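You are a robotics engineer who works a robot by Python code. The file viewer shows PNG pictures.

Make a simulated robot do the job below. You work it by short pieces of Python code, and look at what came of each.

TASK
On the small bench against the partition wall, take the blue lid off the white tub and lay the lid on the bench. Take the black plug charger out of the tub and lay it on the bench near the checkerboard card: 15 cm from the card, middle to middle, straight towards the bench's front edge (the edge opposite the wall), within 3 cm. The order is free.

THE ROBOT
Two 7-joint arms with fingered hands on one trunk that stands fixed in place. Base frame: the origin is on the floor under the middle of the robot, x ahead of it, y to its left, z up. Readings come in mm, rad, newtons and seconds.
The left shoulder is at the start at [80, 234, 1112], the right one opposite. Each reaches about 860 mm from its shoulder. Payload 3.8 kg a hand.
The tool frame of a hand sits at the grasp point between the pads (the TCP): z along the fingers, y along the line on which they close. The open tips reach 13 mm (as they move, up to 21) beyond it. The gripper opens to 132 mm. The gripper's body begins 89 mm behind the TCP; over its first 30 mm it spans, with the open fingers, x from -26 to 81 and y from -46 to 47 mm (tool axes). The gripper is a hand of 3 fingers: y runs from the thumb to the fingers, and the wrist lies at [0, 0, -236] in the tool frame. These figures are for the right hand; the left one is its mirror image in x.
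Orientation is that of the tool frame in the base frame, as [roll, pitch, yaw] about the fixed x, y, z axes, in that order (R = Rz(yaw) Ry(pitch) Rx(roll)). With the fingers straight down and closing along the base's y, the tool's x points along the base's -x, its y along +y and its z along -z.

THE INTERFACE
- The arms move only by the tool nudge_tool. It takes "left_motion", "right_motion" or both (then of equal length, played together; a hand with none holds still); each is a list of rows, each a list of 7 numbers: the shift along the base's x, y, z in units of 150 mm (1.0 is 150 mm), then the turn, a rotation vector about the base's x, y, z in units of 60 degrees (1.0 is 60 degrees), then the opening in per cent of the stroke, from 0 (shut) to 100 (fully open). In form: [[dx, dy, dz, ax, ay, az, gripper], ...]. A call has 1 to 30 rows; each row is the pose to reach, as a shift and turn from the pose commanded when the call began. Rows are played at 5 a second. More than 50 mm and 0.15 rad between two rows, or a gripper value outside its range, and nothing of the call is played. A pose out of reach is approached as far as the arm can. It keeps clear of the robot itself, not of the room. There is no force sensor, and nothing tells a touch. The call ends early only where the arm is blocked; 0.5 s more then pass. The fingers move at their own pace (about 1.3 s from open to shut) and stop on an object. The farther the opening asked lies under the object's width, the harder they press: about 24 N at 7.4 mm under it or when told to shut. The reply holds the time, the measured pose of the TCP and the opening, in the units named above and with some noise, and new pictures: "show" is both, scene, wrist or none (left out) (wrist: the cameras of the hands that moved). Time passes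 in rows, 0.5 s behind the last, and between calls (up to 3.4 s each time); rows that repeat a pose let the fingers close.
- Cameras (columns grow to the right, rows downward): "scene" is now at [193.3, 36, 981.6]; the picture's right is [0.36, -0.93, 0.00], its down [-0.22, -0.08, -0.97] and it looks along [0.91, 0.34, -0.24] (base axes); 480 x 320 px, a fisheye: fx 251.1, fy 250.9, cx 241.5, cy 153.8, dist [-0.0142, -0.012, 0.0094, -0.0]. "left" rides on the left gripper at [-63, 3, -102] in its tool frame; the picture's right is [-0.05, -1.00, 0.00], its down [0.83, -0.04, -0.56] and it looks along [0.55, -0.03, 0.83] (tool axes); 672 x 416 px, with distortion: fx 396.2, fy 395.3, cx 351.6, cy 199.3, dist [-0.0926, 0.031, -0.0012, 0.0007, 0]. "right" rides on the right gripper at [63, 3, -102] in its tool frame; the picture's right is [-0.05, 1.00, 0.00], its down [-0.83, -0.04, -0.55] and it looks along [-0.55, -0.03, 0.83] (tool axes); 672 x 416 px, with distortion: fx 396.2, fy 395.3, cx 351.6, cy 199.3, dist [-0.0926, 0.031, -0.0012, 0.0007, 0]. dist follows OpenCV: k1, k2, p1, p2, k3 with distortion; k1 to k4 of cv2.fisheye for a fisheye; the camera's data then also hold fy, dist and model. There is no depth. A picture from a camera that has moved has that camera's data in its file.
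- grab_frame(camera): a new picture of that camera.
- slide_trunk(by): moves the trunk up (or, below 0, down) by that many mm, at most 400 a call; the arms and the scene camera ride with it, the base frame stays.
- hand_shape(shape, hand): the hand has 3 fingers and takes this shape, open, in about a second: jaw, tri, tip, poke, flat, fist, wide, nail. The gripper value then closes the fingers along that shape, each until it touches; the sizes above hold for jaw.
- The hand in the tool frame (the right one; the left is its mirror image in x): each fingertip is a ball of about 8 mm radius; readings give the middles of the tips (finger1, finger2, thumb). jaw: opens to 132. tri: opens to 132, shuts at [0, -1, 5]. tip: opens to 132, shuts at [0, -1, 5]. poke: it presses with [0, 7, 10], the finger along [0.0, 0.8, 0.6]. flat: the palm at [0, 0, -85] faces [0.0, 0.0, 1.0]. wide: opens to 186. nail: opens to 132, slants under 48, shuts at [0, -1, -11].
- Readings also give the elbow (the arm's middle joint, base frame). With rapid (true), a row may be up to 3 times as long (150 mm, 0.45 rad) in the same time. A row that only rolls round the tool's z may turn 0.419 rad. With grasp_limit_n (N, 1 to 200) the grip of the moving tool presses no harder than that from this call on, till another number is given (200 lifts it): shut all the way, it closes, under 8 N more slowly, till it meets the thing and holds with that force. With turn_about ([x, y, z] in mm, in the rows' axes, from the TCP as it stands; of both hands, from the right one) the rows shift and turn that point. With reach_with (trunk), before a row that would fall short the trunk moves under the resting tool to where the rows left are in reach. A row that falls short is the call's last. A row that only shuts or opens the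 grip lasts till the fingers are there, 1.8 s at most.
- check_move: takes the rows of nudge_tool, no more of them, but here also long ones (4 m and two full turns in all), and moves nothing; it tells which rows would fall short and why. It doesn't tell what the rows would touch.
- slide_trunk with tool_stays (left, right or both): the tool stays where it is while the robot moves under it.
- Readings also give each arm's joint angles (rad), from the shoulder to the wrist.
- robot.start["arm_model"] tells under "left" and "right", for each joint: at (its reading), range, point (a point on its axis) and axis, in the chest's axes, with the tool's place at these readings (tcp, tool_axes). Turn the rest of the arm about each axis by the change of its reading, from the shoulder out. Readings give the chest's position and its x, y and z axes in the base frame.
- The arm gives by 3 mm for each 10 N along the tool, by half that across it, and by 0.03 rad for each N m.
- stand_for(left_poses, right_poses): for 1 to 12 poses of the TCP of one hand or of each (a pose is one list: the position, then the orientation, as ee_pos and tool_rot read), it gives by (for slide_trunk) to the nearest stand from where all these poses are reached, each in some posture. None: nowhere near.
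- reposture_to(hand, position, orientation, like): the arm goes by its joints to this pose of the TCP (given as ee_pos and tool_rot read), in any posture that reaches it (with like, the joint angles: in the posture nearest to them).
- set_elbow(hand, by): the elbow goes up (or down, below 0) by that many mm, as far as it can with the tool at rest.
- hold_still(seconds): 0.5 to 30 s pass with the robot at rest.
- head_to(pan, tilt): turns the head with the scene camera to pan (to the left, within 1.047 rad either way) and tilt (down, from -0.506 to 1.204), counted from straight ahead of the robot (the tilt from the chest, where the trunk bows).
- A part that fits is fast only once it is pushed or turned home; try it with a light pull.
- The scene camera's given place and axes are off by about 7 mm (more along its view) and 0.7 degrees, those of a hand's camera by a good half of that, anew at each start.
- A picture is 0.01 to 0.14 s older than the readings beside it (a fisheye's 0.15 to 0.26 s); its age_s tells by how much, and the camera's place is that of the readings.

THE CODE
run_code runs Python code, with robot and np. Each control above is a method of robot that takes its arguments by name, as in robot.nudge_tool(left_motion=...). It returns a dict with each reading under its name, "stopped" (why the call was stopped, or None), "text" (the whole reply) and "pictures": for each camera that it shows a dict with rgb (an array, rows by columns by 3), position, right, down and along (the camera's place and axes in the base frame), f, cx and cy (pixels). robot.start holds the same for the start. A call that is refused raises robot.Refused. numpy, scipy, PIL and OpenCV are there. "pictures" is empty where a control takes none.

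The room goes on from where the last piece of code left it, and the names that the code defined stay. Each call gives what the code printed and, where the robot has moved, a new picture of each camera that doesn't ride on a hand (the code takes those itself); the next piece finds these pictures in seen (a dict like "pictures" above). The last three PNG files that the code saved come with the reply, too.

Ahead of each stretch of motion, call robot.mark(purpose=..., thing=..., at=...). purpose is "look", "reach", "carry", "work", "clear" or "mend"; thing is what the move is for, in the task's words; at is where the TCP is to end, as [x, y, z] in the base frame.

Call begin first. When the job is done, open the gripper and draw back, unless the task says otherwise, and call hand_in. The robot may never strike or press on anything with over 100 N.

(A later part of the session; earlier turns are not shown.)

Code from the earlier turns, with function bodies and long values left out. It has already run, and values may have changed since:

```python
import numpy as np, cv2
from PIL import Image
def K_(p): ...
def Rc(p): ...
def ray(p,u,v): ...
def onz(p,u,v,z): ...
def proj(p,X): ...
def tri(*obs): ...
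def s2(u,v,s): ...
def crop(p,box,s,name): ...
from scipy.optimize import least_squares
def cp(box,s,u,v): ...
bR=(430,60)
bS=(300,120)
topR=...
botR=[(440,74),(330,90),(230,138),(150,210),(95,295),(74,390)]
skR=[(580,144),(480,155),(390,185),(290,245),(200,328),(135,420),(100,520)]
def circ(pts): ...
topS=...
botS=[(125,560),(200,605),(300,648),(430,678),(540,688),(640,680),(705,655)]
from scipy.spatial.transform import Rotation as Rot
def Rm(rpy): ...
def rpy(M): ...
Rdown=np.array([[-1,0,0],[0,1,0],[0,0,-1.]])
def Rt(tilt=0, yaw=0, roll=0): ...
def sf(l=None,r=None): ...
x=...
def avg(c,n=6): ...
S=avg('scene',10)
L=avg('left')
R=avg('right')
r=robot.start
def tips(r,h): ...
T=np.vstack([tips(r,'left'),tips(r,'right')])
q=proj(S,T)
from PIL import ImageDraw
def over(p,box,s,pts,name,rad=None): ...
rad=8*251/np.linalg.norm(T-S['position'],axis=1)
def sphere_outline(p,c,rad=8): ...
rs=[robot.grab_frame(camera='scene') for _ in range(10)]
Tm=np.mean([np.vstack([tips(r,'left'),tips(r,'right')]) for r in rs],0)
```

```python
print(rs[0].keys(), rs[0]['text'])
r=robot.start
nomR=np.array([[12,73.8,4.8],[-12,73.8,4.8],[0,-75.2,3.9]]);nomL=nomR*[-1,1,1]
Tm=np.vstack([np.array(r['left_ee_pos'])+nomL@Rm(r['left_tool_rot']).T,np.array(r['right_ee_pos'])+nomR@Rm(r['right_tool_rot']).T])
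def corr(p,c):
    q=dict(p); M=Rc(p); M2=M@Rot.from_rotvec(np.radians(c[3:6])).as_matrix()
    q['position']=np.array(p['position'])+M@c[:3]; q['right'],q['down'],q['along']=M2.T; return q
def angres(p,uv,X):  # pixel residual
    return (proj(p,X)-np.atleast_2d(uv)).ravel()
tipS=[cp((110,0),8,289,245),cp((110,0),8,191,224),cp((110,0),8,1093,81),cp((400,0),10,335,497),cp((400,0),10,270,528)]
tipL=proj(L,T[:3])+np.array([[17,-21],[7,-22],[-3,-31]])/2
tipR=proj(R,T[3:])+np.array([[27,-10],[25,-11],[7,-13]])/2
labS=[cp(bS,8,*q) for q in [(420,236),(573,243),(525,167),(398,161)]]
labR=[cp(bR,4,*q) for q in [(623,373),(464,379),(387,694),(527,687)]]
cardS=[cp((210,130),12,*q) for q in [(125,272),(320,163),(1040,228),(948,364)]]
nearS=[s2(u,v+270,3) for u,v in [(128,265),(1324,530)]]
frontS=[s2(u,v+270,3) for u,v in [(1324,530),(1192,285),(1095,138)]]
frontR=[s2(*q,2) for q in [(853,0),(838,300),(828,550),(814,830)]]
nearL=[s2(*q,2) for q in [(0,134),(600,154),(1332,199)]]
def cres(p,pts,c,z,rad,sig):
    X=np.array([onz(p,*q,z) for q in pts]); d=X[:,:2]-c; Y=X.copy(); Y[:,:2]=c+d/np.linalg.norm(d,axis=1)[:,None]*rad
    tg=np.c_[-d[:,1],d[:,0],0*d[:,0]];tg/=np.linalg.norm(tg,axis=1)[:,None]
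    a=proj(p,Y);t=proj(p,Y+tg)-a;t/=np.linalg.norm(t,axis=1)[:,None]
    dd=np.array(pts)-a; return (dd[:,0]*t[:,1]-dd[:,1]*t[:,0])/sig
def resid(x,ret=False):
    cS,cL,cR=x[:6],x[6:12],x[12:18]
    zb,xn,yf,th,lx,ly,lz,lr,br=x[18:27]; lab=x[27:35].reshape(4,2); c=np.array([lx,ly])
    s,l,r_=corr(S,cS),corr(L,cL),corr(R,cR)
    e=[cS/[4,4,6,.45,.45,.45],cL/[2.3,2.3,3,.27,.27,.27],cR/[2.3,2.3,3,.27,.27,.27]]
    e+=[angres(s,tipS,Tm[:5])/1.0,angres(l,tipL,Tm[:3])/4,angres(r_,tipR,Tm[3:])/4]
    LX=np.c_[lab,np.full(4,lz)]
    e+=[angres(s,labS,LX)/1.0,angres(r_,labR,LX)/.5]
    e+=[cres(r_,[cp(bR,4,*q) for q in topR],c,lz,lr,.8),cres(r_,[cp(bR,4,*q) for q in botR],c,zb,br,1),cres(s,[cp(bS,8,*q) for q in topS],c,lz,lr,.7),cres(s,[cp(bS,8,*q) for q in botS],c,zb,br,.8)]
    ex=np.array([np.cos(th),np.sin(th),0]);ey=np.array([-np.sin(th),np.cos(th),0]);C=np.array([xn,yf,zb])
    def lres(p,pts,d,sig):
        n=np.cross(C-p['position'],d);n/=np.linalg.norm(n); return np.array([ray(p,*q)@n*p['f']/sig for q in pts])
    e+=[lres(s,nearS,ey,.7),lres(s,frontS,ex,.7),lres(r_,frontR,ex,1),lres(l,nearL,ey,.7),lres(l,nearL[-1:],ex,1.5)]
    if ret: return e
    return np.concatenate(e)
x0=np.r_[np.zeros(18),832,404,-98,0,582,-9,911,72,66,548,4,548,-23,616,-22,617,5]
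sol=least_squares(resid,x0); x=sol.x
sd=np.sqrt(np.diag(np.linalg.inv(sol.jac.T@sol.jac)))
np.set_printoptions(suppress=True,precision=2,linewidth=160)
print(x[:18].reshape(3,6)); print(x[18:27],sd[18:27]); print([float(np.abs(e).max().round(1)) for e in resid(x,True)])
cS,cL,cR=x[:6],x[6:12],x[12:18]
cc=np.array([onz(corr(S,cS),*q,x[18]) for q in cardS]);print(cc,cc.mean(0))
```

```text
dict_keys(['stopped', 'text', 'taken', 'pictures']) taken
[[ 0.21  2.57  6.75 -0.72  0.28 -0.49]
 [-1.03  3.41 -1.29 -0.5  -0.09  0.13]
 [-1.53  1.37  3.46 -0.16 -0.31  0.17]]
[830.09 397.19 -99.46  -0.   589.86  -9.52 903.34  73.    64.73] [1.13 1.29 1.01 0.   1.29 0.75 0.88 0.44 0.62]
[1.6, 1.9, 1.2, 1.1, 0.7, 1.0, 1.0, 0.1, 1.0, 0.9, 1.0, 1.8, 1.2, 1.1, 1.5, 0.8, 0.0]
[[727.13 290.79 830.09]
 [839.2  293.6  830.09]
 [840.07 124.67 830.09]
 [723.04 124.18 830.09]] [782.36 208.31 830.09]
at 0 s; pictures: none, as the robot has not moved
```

```python
ZB=830.
Rr=corr(R,cR);Ss=corr(S,cS)
for z in [888,890,892,894]: print(z,circ([onz(Rr,*cp(bR,4,*q),z) for q in skR]), np.mean(cres(Ss,[cp(bS,8,*q) for q in [(220,292),(350,329),(500,352),(650,361),(780,348)]],x[22:24],z,73,1)).round(2))
from scipy.spatial.transform import Slerp
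from scipy.interpolate import PchipInterpolator, CubicSpline
cmd={h:[np.array(robot.start[h+'_ee_pos'],float),Rm(robot.start[h+'_tool_rot']),100.] for h in ['left','right']}
def plan(h,wps,step=32,rstep=0.10,n=None):
    # wps: list of (pos,R,grip); smooth path through them with eased ends
    p0,R0,g0=cmd[h]
    Q=[np.r_[0,0,0,0,0,0,g0]]
    for p,M,g in wps: Q.append(np.r_[np.array(p,float)-p0,Rot.from_matrix(M@R0.T).as_rotvec(),g])
    Q=np.array(Q)
    d=np.maximum(np.linalg.norm(np.diff(Q[:,:3],axis=0),axis=1)/step,np.linalg.norm(np.diff(Q[:,3:6],axis=0),axis=1)/rstep)+1e-3
    s=np.r_[0,np.cumsum(d)]
    f=PchipInterpolator(s,Q) if len(Q)>2 else (lambda t: Q[0]+np.outer(t/s[-1],Q[1]-Q[0]))
    if n is None: n=max(2,int(np.ceil(s[-1]*1.3)))
    u=np.arange(1,n+1)/n; u=0.4*u+0.6*(3*u**2-2*u**3)
    X=f(u*s[-1]); X[-1]=Q[-1]
    rows=np.c_[X[:,:3]/150,X[:,3:6]/np.radians(60),np.clip(X[:,6],0,100)]
    return rows.tolist()
last=None
def rep(r,h='left'):
    print('t',r['time'],'stopped',r['stopped'],h,r[h+'_ee_pos'],'cmd',cmd[h][0],'rot err deg',np.degrees(Rot.from_matrix(Rm(r[h+'_tool_rot'])@cmd[h][1].T).as_rotvec()),'w',r[h+'_grip_width'])
    print(' tips',r[h+'_fingertips'],'elbow',r[h+'_elbow'],'q',r[h+'_joint angles'],'chest',r['chest position'])
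def go(h,wps,extra=[],**kw):
    global last
    pk={k:kw.pop(k) for k in ['step','rstep','n'] if k in kw}
    rows=plan(h,wps,**pk)
    for g in extra: rows.append(rows[-1][:6]+[g])
    r=robot.nudge_tool(**{h+'_motion':rows},**kw); last=r
    cmd[h]=[np.array(wps[-1][0],float),wps[-1][1],rows[-1][6]]
    rep(r,h); return r
def chk(h,wps,**pk):
    print(robot.check_move(**{h+'_motion':plan(h,wps,**pk)})['text'])
chk('left',[([560,30,1000],Rdown,100),([590,-9.5,945],Rdown,100),([590,-9.5,900],Rdown,100)])
robot.mark(purpose='reach',thing='blue lid',at=[590,-9.5,900])
r=robot.hand_shape(shape='wide',hand='left'); rep(r)
r=go('left',[([560,30,1000],Rdown,100),([590,-9.5,940],Rdown,100)])
L1=avg('left',3);R1=avg('right',3);S1=avg('scene',4)
crop(L1,(0,0,672,416),2,'a.png');crop(R1,(0,0,672,416),2,'b.png');crop(S1,(260,40,460,220),5,'c.png')
```

```text
888 (array([595.1,  -4.4,  76.5]), np.float64(0.44)) 4.13
890 (array([593.8,  -5.5,  75.9]), np.float64(0.44)) 2.49
892 (array([592.4,  -6.6,  75.3]), np.float64(0.43)) 0.98
894 (array([591.1,  -7.7,  74.7]), np.float64(0.43)) -0.46
every row is in reach
left fingertips at the last pose, as now bent (base frame): [[602.0, 64.0, 895.0], [578.0, 64.0, 895.0], [589.0, -85.0, 896.0]]
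t 0.9 stopped None left [443.4, 199.8, 1069.0] cmd [ 443.4  199.8 1069. ] rot err deg [0. 0. 0.] w 185.6
 tips [[-11.7, 102.0, -12.1], [11.7, 102.0, -12.6], [0.0, -101.3, -15.4]] elbow [306.8, 449.3, 1206.4] q [2.061, 1.286, -1.04, 1.883, -1.176, 1.873, -0.408] chest [34.0, 0.1, 1101.2]
t 3.8 stopped None left [590.7, -11.4, 939.6] cmd [590.   -9.5 940. ] rot err deg [-0.09  0.11  0.09] w 185.9
 tips [[-11.7, 102.0, -12.1], [11.7, 102.0, -12.6], [-0.4, -102.1, -16.0]] elbow [399.4, 219.1, 1156.1] q [2.1, 0.503, -1.353, 1.025, -1.428, 1.618, -0.592] chest [34.0, 0.1, 1101.2]
at 4 s; pictures: scene, a.png, b.png, c.png
```

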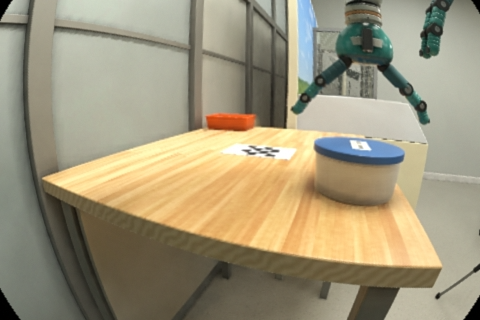

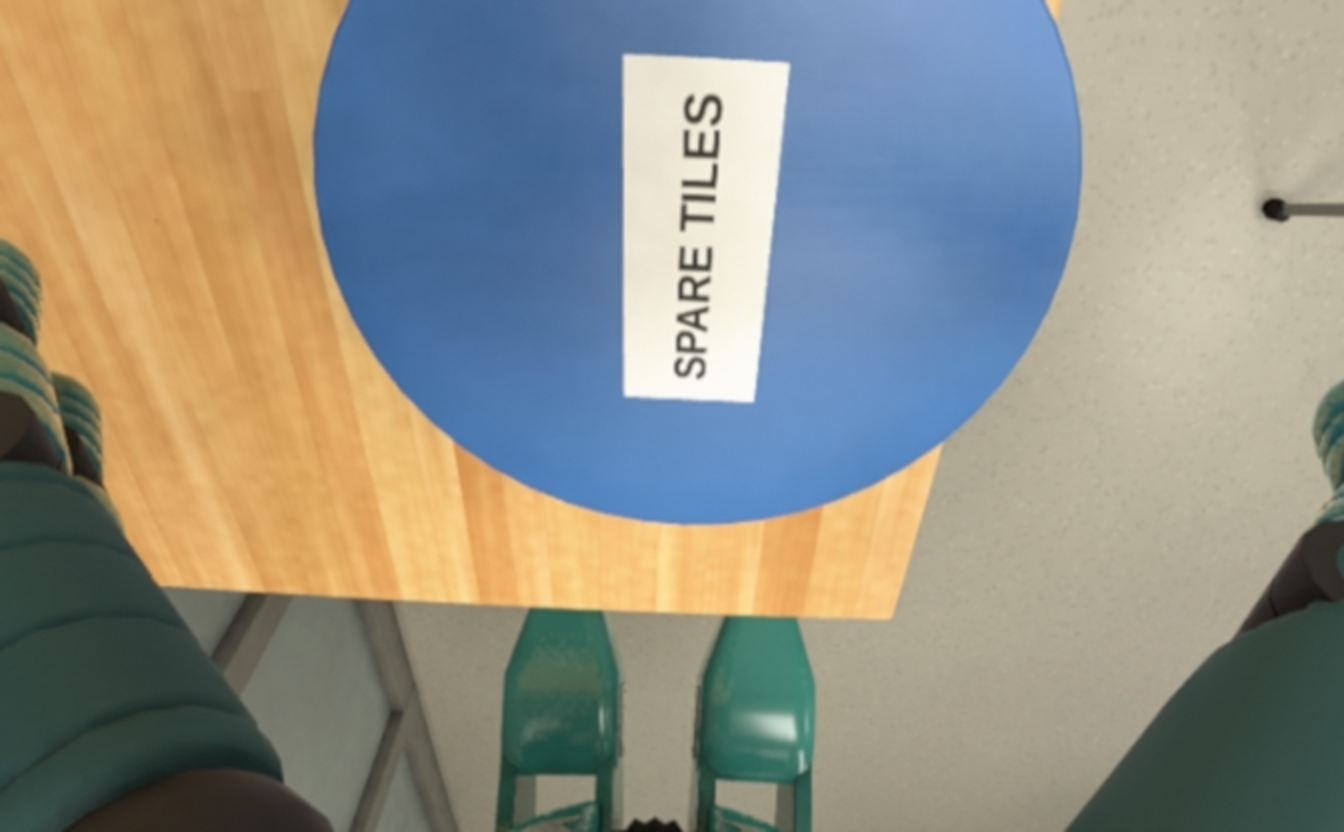

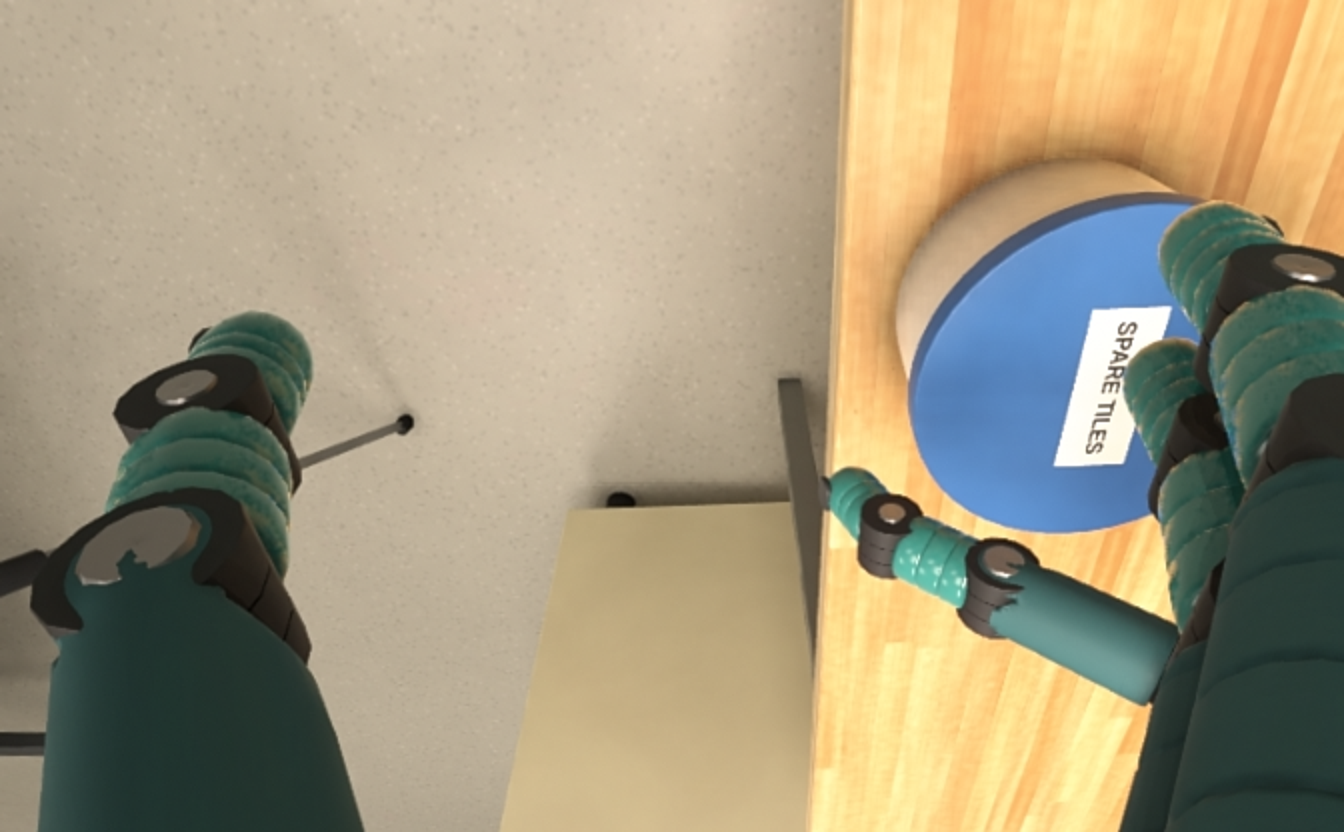

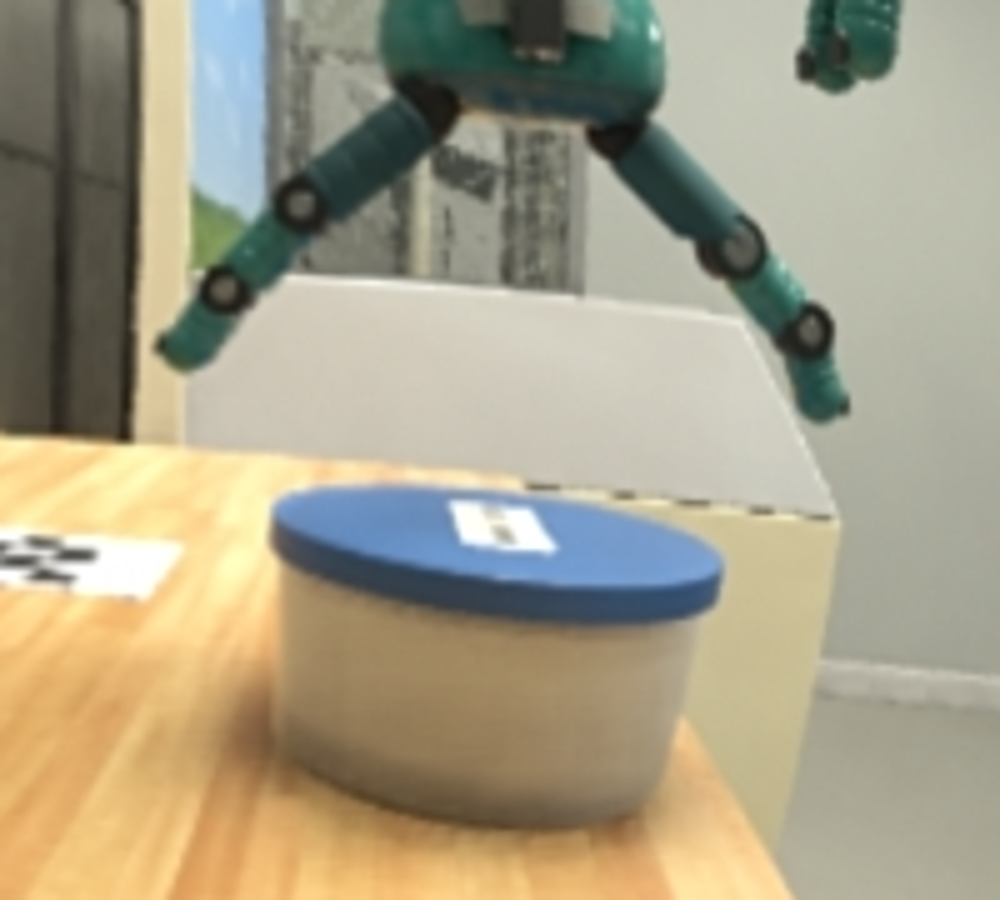

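```python
labL1=[s2(*q,2) for q in [(624,396),(755,402),(790,63),(623,53)]]
topL1=[s2(*q,2) for q in [(349,0),(322,80),(314,160),(330,262),(380,365),(455,442),(560,500),(700,524),(830,502),(943,443),(1030,340),(1074,230),(1081,150),(1072,70),(1046,0)]]
nearL1=[s2(*q,2) for q in [(160,585),(530,607),(893,619)]]; frontL1=[s2(*q,2) for q in [(893,619),(943,443),(1062,0)]]
T1=tips(last,'left');print(T1)
tS1=[cp((260,40),5,188,347),cp((260,40),5,819,397)]
def resid2(x,ret=False):
    e=resid(x,True)
    cS,cL,cR=x[:6],x[6:12],x[12:18]
    zb,xn,yf,th,lx,ly,lz,lr,br=x[18:27]; lab=x[27:35].reshape(4,2); c=np.array([lx,ly])
    l=corr(L1,cL+x[35:41]);LX=np.c_[lab,np.full(4,lz)]
    ex=np.array([np.cos(th),np.sin(th),0]);ey=np.array([-np.sin(th),np.cos(th),0]);C=np.array([xn,yf,zb])
    def lres(p,pts,d,sig):
        n=np.cross(C-p['position'],d);n/=np.linalg.norm(n); return np.array([ray(p,*q)@n*p['f']/sig for q in pts])
    e+=[x[35:41]/[.4,.4,.4,.08,.08,.08],angres(l,labL1,LX)/.7,cres(l,topL1,c,lz,lr,1.),lres(l,nearL1,ey,.7),lres(l,frontL1,ex,.7),
        angres(corr(S1,cS),tS1,[T1[:2].mean(0),T1[2]])/1.,angres(corr(R1,cR),[s2(855,493,2)],T1[2])/2]
    return e if ret else np.concatenate(e)
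sol=least_squares(resid2,np.r_[x,np.zeros(6)]); x2=sol.x
sd=np.sqrt(np.diag(np.linalg.inv(sol.jac.T@sol.jac)))
print(x2[:18].reshape(3,6)); print(x2[18:27],sd[18:27]); print([float(np.abs(e).max().round(1)) for e in resid2(x2,True)])
cS,cL,cR=x2[:6],x2[6:12],x2[12:18]
cc=np.array([onz(corr(S,cS),*q,x2[18]) for q in cardS]);print(cc,cc.mean(0))
for z in [890,892,894,896]: print(z, np.mean(cres(corr(R,cR),[cp(bR,4,*q) for q in skR],x2[22:24],z,x2[25],1)).round(2), np.mean(cres(corr(S,cS),[cp(bS,8,*q) for q in [(220,292),(350,329),(500,352),(650,361),(780,348)]],x2[22:24],z,x2[25],1)).round(2))
```

```text
[[ 602.26   90.64  951.51]
 [ 578.86   90.6   952.06]
 [ 591.29 -113.47  955.76]]
[[ 0.71  2.66  6.72 -0.68  0.24 -0.54]
 [-0.51  3.31 -3.29 -0.64 -0.05  0.07]
 [-1.68  1.37  3.75 -0.25 -0.28  0.08]]
[830.   397.76 -99.57   0.   590.22  -9.72 903.65  73.03  64.6 ] [0.85 1.05 0.75 0.   0.69 0.51 0.62 0.27 0.51]
[1.5, 2.4, 1.3, 0.9, 0.9, 1.1, 1.0, 0.8, 1.4, 1.0, 1.1, 1.9, 1.1, 0.7, 1.8, 0.6, 0.9, 0.6, 0.8, 1.0, 0.5, 0.8, 1.1, 1.3]
[[728.44 291.42 830.  ]
 [841.15 294.5  830.  ]
 [842.4  125.08 830.  ]
 [724.65 124.42 830.  ]] [784.16 208.86 830.  ]
890 2.55 2.63
892 1.37 1.1
894 0.16 -0.34
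896 -1.07 -1.75
at 4 s; pictures: none, as the robot has not moved
```

```python
r=go('left',[([590,-9.2,900.5],Rdown,91)],step=14,extra=[91,60],grasp_limit_n=14)
L2=avg('left',3);R2=avg('right',3);S2=avg('scene',4)
print(tips(r,'left'))
crop(L2,(0,0,672,416),2,'a.png');crop(R2,(400,60,672,300),4,'b.png');crop(S2,(280,80,440,220),6,'c.png')
```

```text
t 6.4 stopped None left [588.6, -10.5, 902.0] cmd [590.   -9.2 900.5] rot err deg [-0.26  0.   -0.03] w 143.4
 tips [[-12.5, 78.4, 1.3], [12.2, 78.3, 1.6], [-0.5, -80.1, 1.4]] elbow [401.6, 223.7, 1138.0] q [2.04, 0.503, -1.374, 1.061, -1.461, 1.557, -0.574] chest [33.8, 0.1, 1101.2]
[[601.15  67.89 900.34]
 [576.45  67.8  900.04]
 [589.05 -90.61 900.97]]
at 6 s; pictures: scene, a.png, b.png, c.png
```

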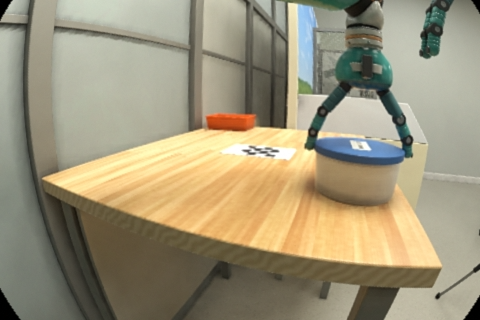

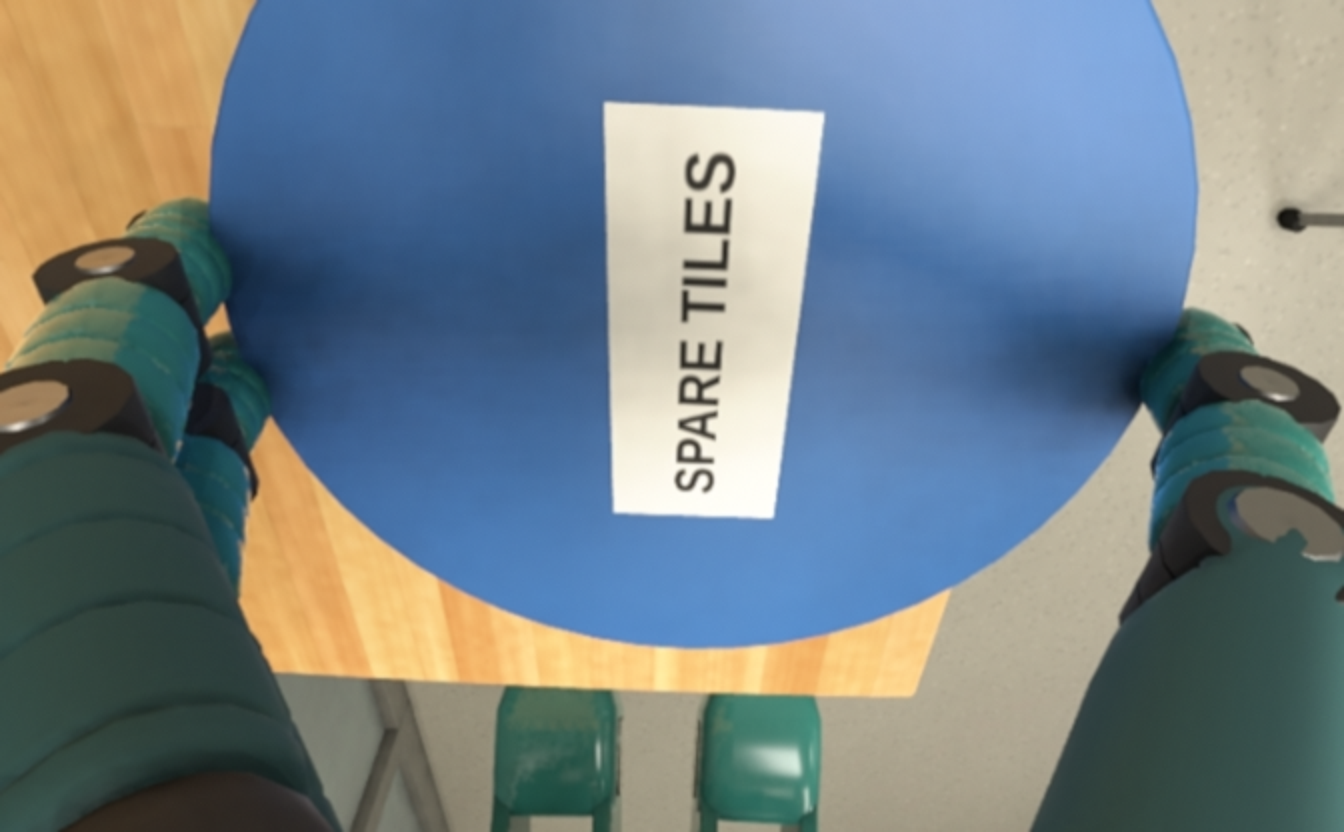

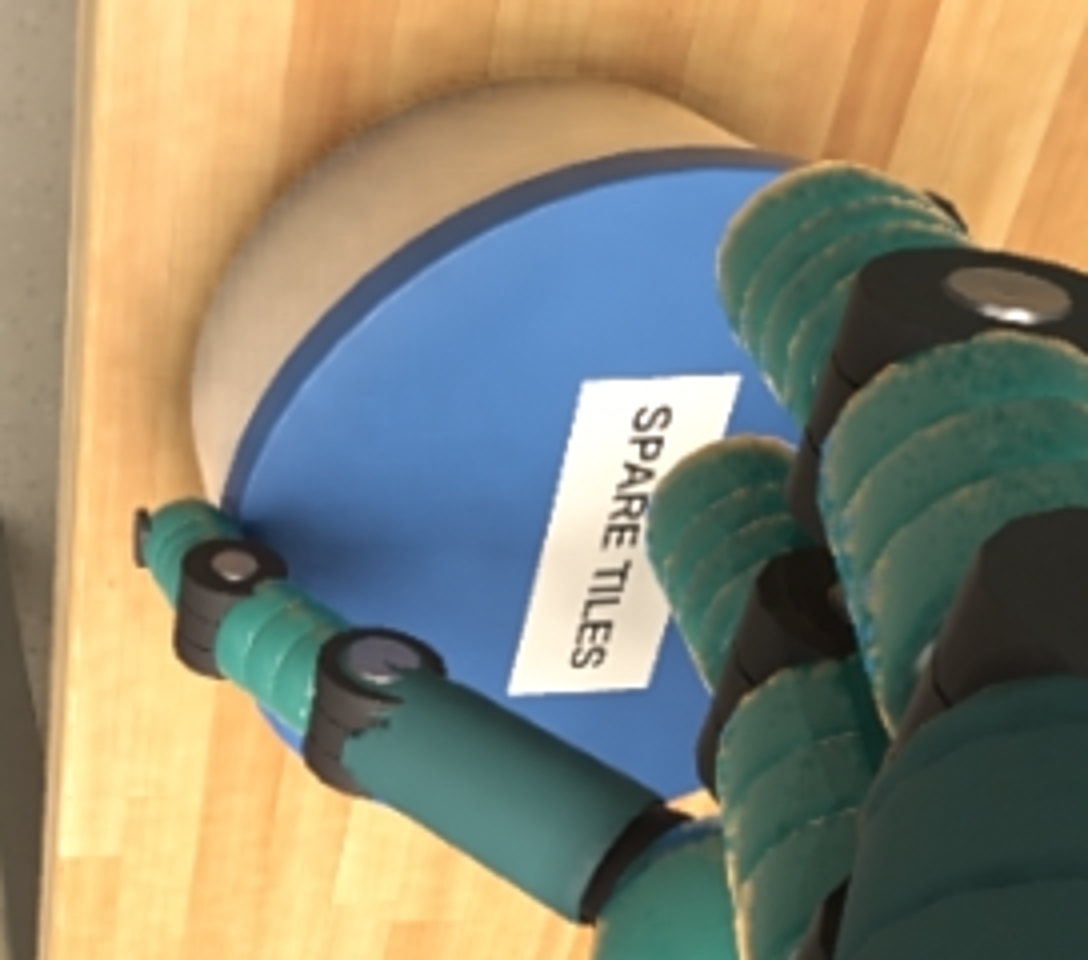

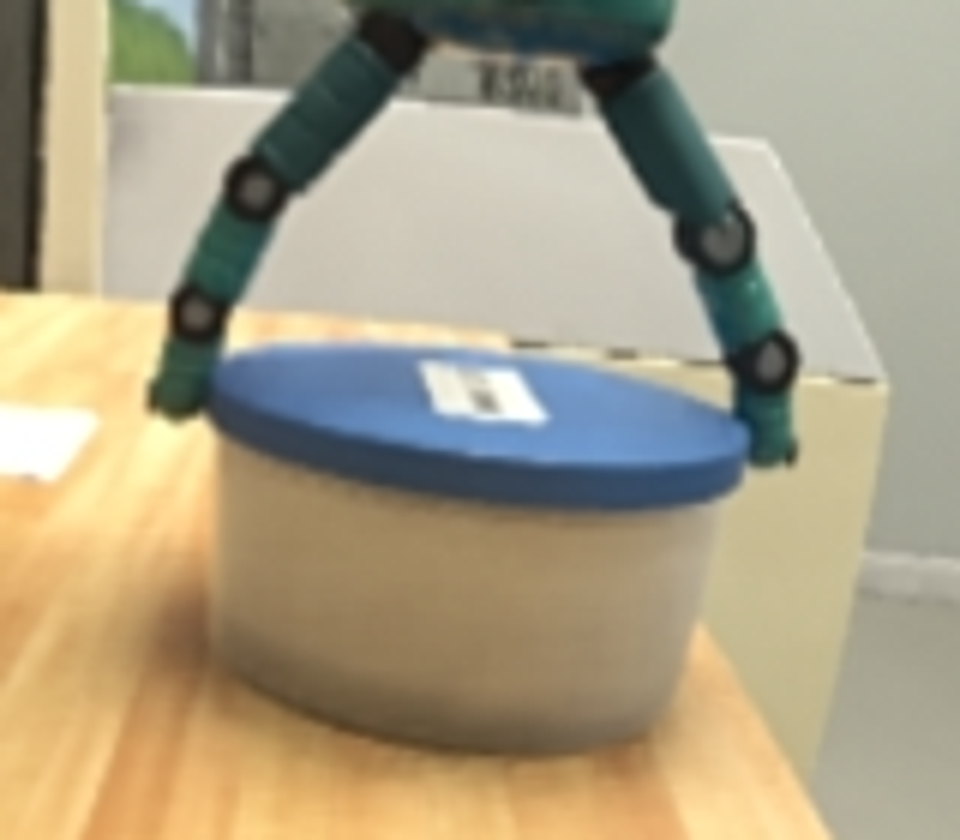

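```python
robot.mark(purpose='carry',thing='blue lid',at=[545,225,839])
r=go('left',[([590,-9.2,919],Rdown,60)],n=4)
R3=avg('right',3);S3=avg('scene',4)
crop(R3,(400,60,672,300),4,'b.png');crop(S3,(280,80,440,220),6,'c.png')
```

```text
t 7.6 stopped None left [587.5, -10.0, 919.2] cmd [590.   -9.2 919. ] rot err deg [-0.15 -0.    0.09] w 141.3
 tips [[-12.5, 78.4, 1.3], [12.0, 79.0, 2.7], [-0.2, -79.4, 0.6]] elbow [400.6, 225.1, 1146.1] q [2.066, 0.508, -1.361, 1.056, -1.447, 1.587, -0.576] chest [34.0, 0.1, 1101.2]
at 8 s; pictures: scene, b.png, c.png
```

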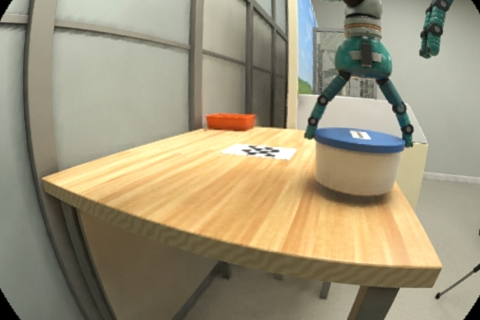

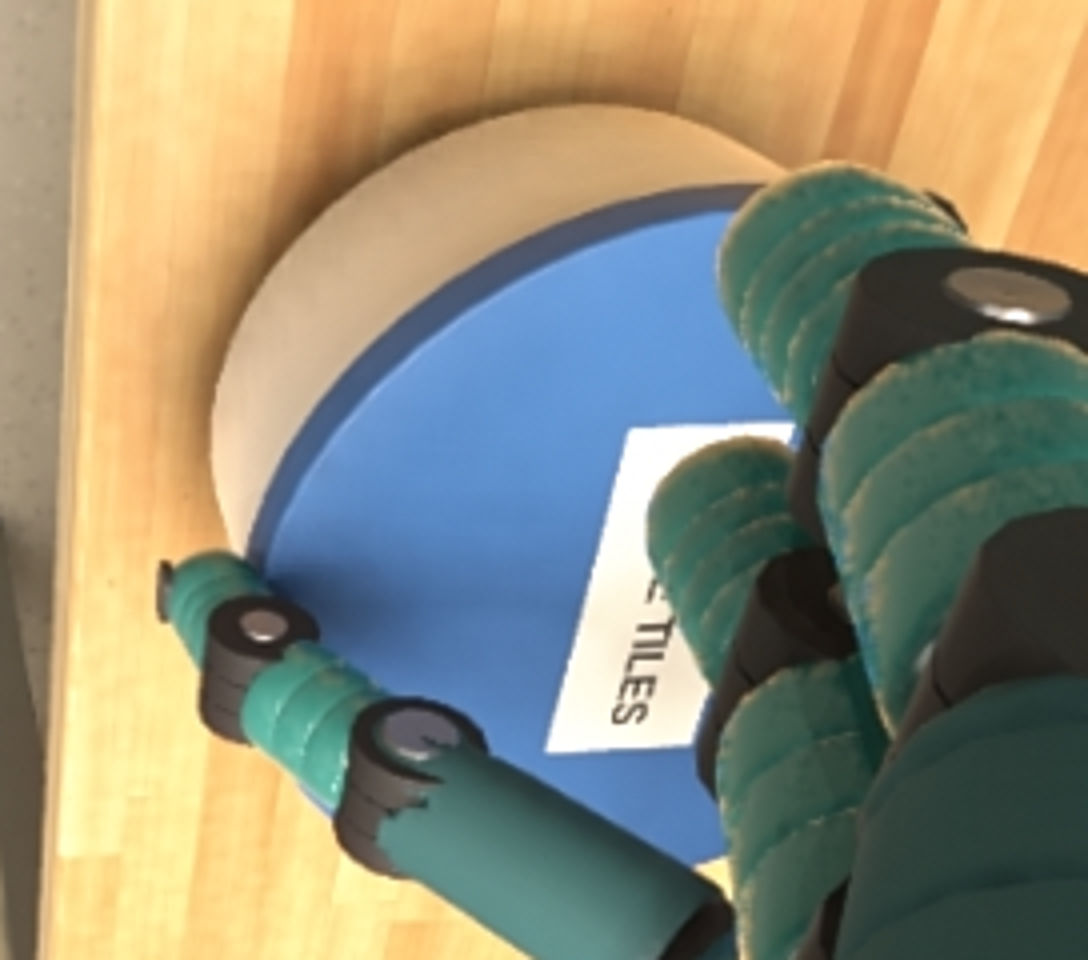

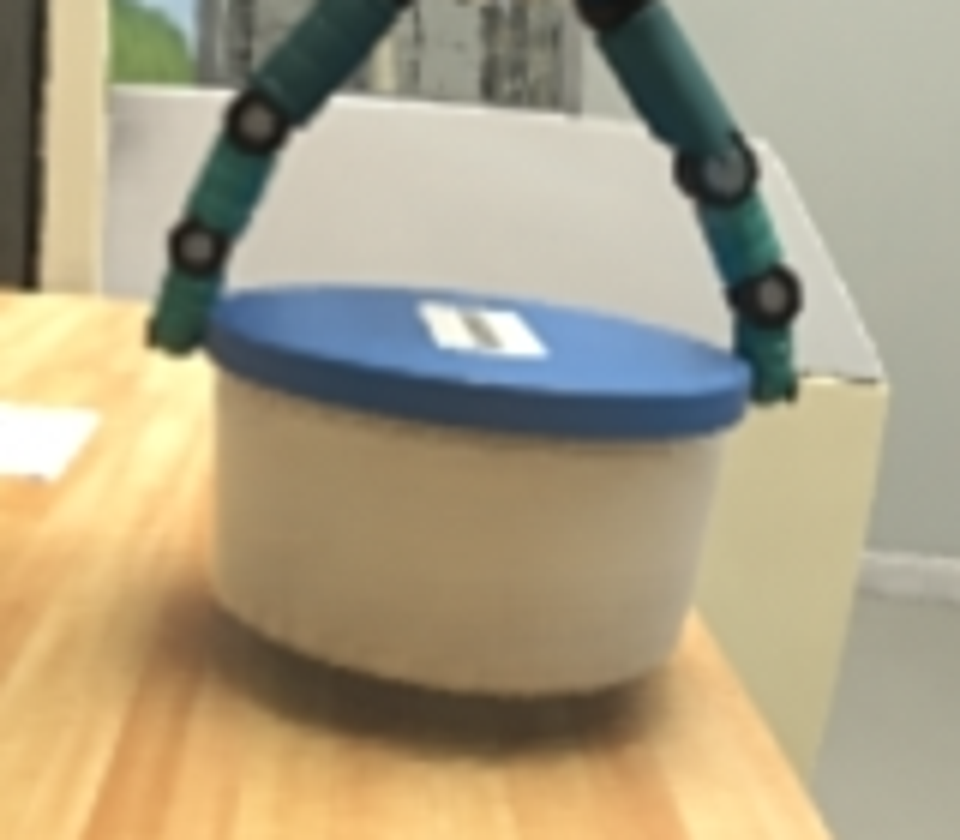

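```python
def onx(p,u,v,xx):
    d=ray(p,u,v); o=np.array(p['position']); return o+d*(xx-o[0])/d[0]
s_=corr(S2,cS)
for n,q,xx in [('fb',(390,45),570),('f2',(258,187),568),('f3',(199,313),569),('ft',(181,390),577),('tb',(615,75),580),('t2',(722,238),579),('t3',(768,361),581),('tt',(765,440),589)]:
    X=onx(s_,*cp((280,80),6,*q),xx); print(n,(X-[588.6,-10.5,902])@Rdown)
# tub wall radius from silhouettes
for q in [(215,450),(212,540),(213,640),(722,512),(704,600),(680,690)]:
    d=ray(s_,*cp((280,80),6,*q));o=s_['position'];c=np.array([590.2,-9.7]);t=((c-o[:2])@d[:2])/(d[:2]@d[:2]);X=o+t*d;print(q,X[2].round(),np.linalg.norm(X[:2]-c).round(1))
AM=robot.start['arm_model']
def chest(r): return np.array(r['chest position']),np.array(r['chest axes']).T
def fk(h,q,ch):
    m=AM[h];Tt=np.eye(4);pts=[]
    for i in range(7):
        a=np.array(m['axis'][i]);a=a/np.linalg.norm(a);p=np.array(m['point'][i]);pts.append((Tt@np.r_[p,1])[:3])
        M=Rot.from_rotvec(a*(q[i]-m['at'][i])).as_matrix();A=np.eye(4);A[:3,:3]=M;A[:3,3]=p-M@p;Tt=Tt@A
    tcp=(Tt@np.r_[m['tcp'],1])[:3];M=Tt[:3,:3]@np.array(m['tool_axes']).T
    return ch[0]+ch[1]@tcp,ch[1]@M,ch[0]+np.array(pts)@ch[1].T
print(fk('left',last['left_joint angles'],chest(last)))
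def Rside(psi,dip):
    z=np.array([np.cos(np.radians(psi))*np.cos(np.radians(dip)),np.sin(np.radians(psi))*np.cos(np.radians(dip)),-np.sin(np.radians(dip))])
    y=np.cross(z,[0,0,1]);y/=np.linalg.norm(y);return np.array([np.cross(y,z),y,z]).T
C=np.array([589,-9.7,861])
for psi in [20,40,55,70,90]:
  for dip in [0,10]:
    M=Rside(psi,dip);g=C-M[:,2]*14;pre=g-M[:,2]*85
    rows=plan('right',[(pre,M,100),(g,M,100)],step=40,rstep=0.14)
    print(psi,dip,len(rows),pre,robot.check_move(right_motion=rows[-30:])['text'].replace('\n',' | ')[:400])
```

```text
fb [ 18.6   31.07 -87.5 ]
f2 [ 20.6   61.96 -50.74]
f3 [ 19.6   74.85 -18.55]
ft [11.6  78.73  2.83]
tb [  8.6  -27.54 -85.83]
t2 [  9.6  -59.03 -48.81]
t3 [  7.6  -76.32 -19.21]
tt [ -0.4  -81.27   2.69]
(215, 450) 882.0 68.6
(212, 540) 857.0 67.2
(213, 640) 829.0 64.0
(722, 512) 884.0 69.9
(704, 600) 860.0 69.4
(680, 690) 835.0 67.9
(array([588.67,  -9.47, 919.6 ]), array([[-1., -0., -0.],
       [-0.,  1., -0.],
       [ 0., -0., -1.]]), array([[  52.3 ,  174.  , 1093.12],
       [  80.35,  234.07, 1112.21],
       [ 176.28,  239.87, 1123.2 ],
       [ 402.06,  223.92, 1147.68],
       [ 478.52,  160.13, 1152.76],
       [ 588.84,   -9.47, 1156.01],
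       [ 588.85,   -9.49, 1100.98]]))
20 0 30 [495.97 -43.56 861.  ] every row is in reach | right fingertips at the last pose, as now bent (base frame): [[606.0, -83.0, 873.0], [606.0, -83.0, 849.0], [554.0, 57.0, 861.0]]
20 10 30 [497.38 -43.05 878.19] every row is in reach | right fingertips at the last pose, as now bent (base frame): [[608.0, -82.0, 874.0], [604.0, -83.0, 851.0], [554.0, 57.0, 863.0]]
40 0 28 [513.16 -73.34 861.  ] every row is in reach | right fingertips at the last pose, as now bent (base frame): [[630.0, -72.0, 873.0], [630.0, -72.0, 849.0], [533.0, 41.0, 861.0]]
40 10 28 [514.31 -72.37 878.19] every row is in reach | right fingertips at the last pose, as now bent (base frame): [[632.0, -71.0, 874.0], [628.0, -74.0, 851.0], [533.0, 41.0, 863.0]]
55 0 26 [532.22 -90.8  861.  ] every row is in reach | right fingertips at the last pose, as now bent (base frame): [[645.0, -60.0, 873.0], [645.0, -60.0, 849.0], [522.0, 25.0, 861.0]]
55 10 26 [533.08 -89.56 878.19] every row is in reach | right fingertips at the last pose, as now bent (base frame): [[646.0, -58.0, 874.0], [644.0, -61.0, 851.0], [522.0, 25.0, 863.0]]
70 0 25 [ 555.14 -102.73  861.  ] every row is in reach | right fingertips at the last pose, as now bent (base frame): [[656.0, -44.0, 873.0], [656.0, -44.0, 849.0], [515.0, 6.0, 861.0]]
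70 10 24 [ 555.65 -101.32  878.19] every row is in reach | right fingertips at the last pose, as now bent (base frame): [[656.0, -42.0, 874.0], [655.0, -46.0, 851.0], [515.0, 6.0, 863.0]]
90 0 23 [ 589.  -108.7  861. ] every row is in reach | right fingertips at the last pose, as now bent (base frame): [[663.0, -19.0, 873.0], [663.0, -19.0, 849.0], [514.0, -20.0, 861.0]]
90 10 22 [ 589.   -107.2   878.19] every row is in reach | right fingertips at the last pose, as now bent (base frame): [[663.0, -17.0, 874.0], [663.0, -21.0, 851.0], [514.0, -20.0, 863.0]]
at 8 s; pictures: scene
```

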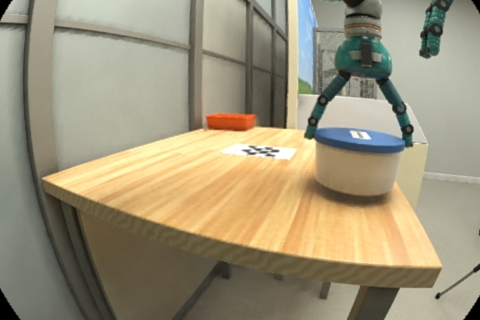

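```python
def hand_spheres(h,p,M,half):
    # half: y of the tip centres. rough model: list of (x,y,z,r) in the tool frame
    k2=np.interp(half,[8,30,74,80,102],[31,38,57,60,72]);z2=np.interp(half,[8,74,80,102],[-40,-47,-50,-60])
    k3=np.interp(half,[8,30,74,80,102],[14,32,72,76,92]);z3=np.interp(half,[8,74,80,102],[-15,-16,-19,-32]);zt=np.interp(half,[8,74,80,102],[5,5,2,-13])
    out=[]
    for xx,sg in [(12,1),(-12,1),(0,-1)]:
        J=np.array([[xx,sg*30,-87,11],[xx,sg*k2,z2,11],[xx,sg*k3,z3,10],[xx,sg*half,zt,8]])
        for a,b in zip(J[:-1],J[1:]):
            for t in np.linspace(0,1,5): out.append(a+(b-a)*t)
    for yy in [-30,-15,0,15,30]:
        for xx in [-12,12]:
            for zz in [-101,-120]: out.append([xx,yy,zz,16])
    for xx in [35,50,66]:
        for yy in [-12,12]: out.append([xx,yy,-104,15])
    for zz in range(-150,-240,-20): out.append([0,0,zz,38])
    out=np.array(out,float)
    if h=='left': out[:,0]*=-1
    return p+out[:,:3]@M.T,out[:,3]
def d_sph(A,B): return (np.linalg.norm(A[0][:,None]-B[0][None],axis=2)-A[1][:,None]-B[1][None]).min()
def d_bench(A):
    X=A[0];lo=np.array([397,-100,805]);hi=np.array([1150,560,830]);return (np.linalg.norm(np.maximum(np.maximum(lo-X,X-hi),0),axis=1)-A[1]).min()
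def d_cyl(A,c,r,z0,z1):
    X=A[0];dr=np.maximum(np.linalg.norm(X[:,:2]-c,axis=1)-r,0);dz=np.maximum(np.maximum(z0-X[:,2],X[:,2]-z1),0);return (np.hypot(dr,dz)-A[1]).min()
def poses(h,rows):
    p0,R0,_=cmd[h];return [(p0+np.array(r[:3])*150,Rot.from_rotvec(np.array(r[3:6])*np.radians(60)).as_matrix()@R0,r[6]) for r in rows]
Mg=Rside(80,3);C=np.array([589.5,-9.7,863]);g=C-Mg[:,2]*16;pre=g-Mg[:,2]*60
Mmid=Slerp([0,1],Rot.from_matrix([cmd['right'][1],Mg]))(0.72).as_matrix()
wR=[([540,-150,925],Mmid,100),(pre,Mg,100),(g,Mg,92)]
rowsR=plan('right',wR,step=30,rstep=0.135);print(len(rowsR),np.abs(np.linalg.norm(np.diff(np.array(rowsR)[:,3:6],axis=0),axis=1)).max()*np.radians(60))
LH=hand_spheres('left',np.array([589,-10,901]),Rdown,80)
for p,M,gg in poses('right',rowsR):
    A=hand_spheres('right',p,M,gg*.93+8);print(p,round(d_sph(A,LH)),round(d_bench(A)),round(d_cyl(A,C[:2],73,894,904)),round(d_cyl(A,C[:2],68,830,894)))
A=hand_spheres('right',g,Mg,74)
for dz in [0,10,20,30,50]: print(dz,d_sph(A,hand_spheres('left',np.array([589,-10,901+dz]),Rdown,80)),d_cyl(A,C[:2],73,894+dz,904+dz))
```

```text
24 0.15705128049447015
[ 484.36 -151.4  1041.45] 52 219 147 157
[ 485.7  -151.4  1037.45] 48 218 145 156
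[ 487.46 -151.39 1032.51] 42 216 143 154
[ 489.67 -151.37 1026.68] 37 214 140 151
[ 492.37 -151.34 1019.98] 31 211 137 147
[ 495.57 -151.3  1012.47] 26 207 133 143
[ 499.29 -151.24 1004.19] 20 201 127 137
[ 503.49 -151.16  995.21] 18 193 120 130
[ 508.16 -151.06  985.61] 20 180 112 122
[ 513.25 -150.94  975.48] 22 166 102 113
[ 518.69 -150.79  964.92] 31 152 92 103
[ 524.4  -150.61  954.04] 40 139 83 94
[ 530.3  -150.4   942.98] 46 125 76 87
[ 536.29 -150.16  931.86] 52 112 72 82
[ 542.41 -149.27  920.48] 59 99 71 81
[ 549.67 -142.24  906.62] 64 79 71 78
[ 557.46 -129.98  892.25] 68 57 68 75
[ 564.89 -114.98  879.85] 71 40 65 70
[571.3  -99.32 871.14] 68 32 61 65
[576.27 -84.62 867.  ] 61 22 54 58
[580.   -69.17 865.49] 49 16 45 46
[582.92 -52.62 864.48] 35 14 34 34
[585.13 -37.53 863.97] 24 13 25 25
[586.73 -25.44 863.84] 15 13 17 17
0 13.871481696568829 7.334422411921455
10 15.871484612069189 16.767999276273628
20 15.080124274282056 26.39482419098851
30 14.732215282096696 29.014477156851157
50 16.720834417169208 29.87178309953672
at 8 s; pictures: none, as the robot has not moved
```

```python
wR=[([525,-175,925],Mmid,100),(pre,Mg,100),(g,Mg,92)]
rowsR=plan('right',wR,n=27);print(np.linalg.norm(np.diff(np.array(rowsR)[:,3:6],axis=0),axis=1).max()*np.radians(60))
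m=[(d_sph(A,LH),d_bench(A),d_cyl(A,C[:2],73,830,904)) for A in [hand_spheres('right',p,M,gg*.93+8) for p,M,gg in poses('right',rowsR)]];m=np.array(m);print(m[:-2].min(0),m[-1])
rowsR+= [rowsR[-1][:6]+[92],rowsR[-1][:6]+[55]]
rl=plan('left',[([590,-9.2,900.5],Rdown,60)],n=4); rowsL=rl+[rl[-1]]*(len(rowsR)-4)
t=robot.check_move(left_motion=rowsL,right_motion=rowsR)['text'];print(t)
assert 'every row is in reach' in t and m.min()>10
robot.mark(purpose='reach',thing='white tub',at=[float(v) for v in g])
r=robot.hand_shape(shape='wide',hand='right')
r=robot.nudge_tool(left_motion=rowsL,right_motion=rowsR,grasp_limit_n=20);last=r
cmd['left']=[np.array([590,-9.2,900.5]),Rdown,60];cmd['right']=[g,Mg,55]
rep(r,'left');rep(r,'right');print(tips(r,'right'))
R4=avg('right',3);S4=avg('scene',4);L4=avg('left',2)
crop(R4,(0,0,672,416),2,'b.png');crop(S4,(280,80,480,240),6,'c.png');crop(L4,(0,0,672,416),2,'a.png')
```

```text
0.13510332028479033
[38.09 14.55 32.88] [14.95 13.27 11.93]
every row is in reach
left fingertips at the last pose, as now bent (base frame): [[602.0, 69.0, 899.0], [578.0, 69.0, 898.0], [589.0, -89.0, 900.0]]
right fingertips at the last pose, as now bent (base frame): [[661.0, -33.0, 876.0], [661.0, -34.0, 852.0], [514.0, -9.0, 864.0]]
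t 15.9 stopped None left [589.0, -10.0, 902.3] cmd [590.   -9.2 900.5] rot err deg [-0.38  0.23 -0.38] w 138.9
 tips [[-10.9, 78.9, 3.8], [11.5, 77.9, 3.8], [0.3, -78.8, 2.3]] elbow [398.7, 224.4, 1137.8] q [2.04, 0.504, -1.37, 1.061, -1.459, 1.559, -0.581] chest [33.8, 0.1, 1101.4]
t 15.9 stopped None right [588.9, -25.5, 864.8] cmd [586.73 -25.44 863.84] rot err deg [-0.05 -0.15  0.13] w 124.5
 tips [[11.8, 69.9, 3.9], [-12.0, 68.3, 5.0], [0.7, -74.4, 3.8]] elbow [308.9, -414.2, 962.3] q [1.229, 0.901, -1.03, 1.342, -0.171, 0.735, 2.819] chest [33.8, 0.1, 1101.4]
[[658.51 -33.03 876.57]
 [656.97 -32.92 852.74]
 [516.26  -8.97 865.1 ]]
at 16 s; pictures: scene, b.png, c.png, a.png
```

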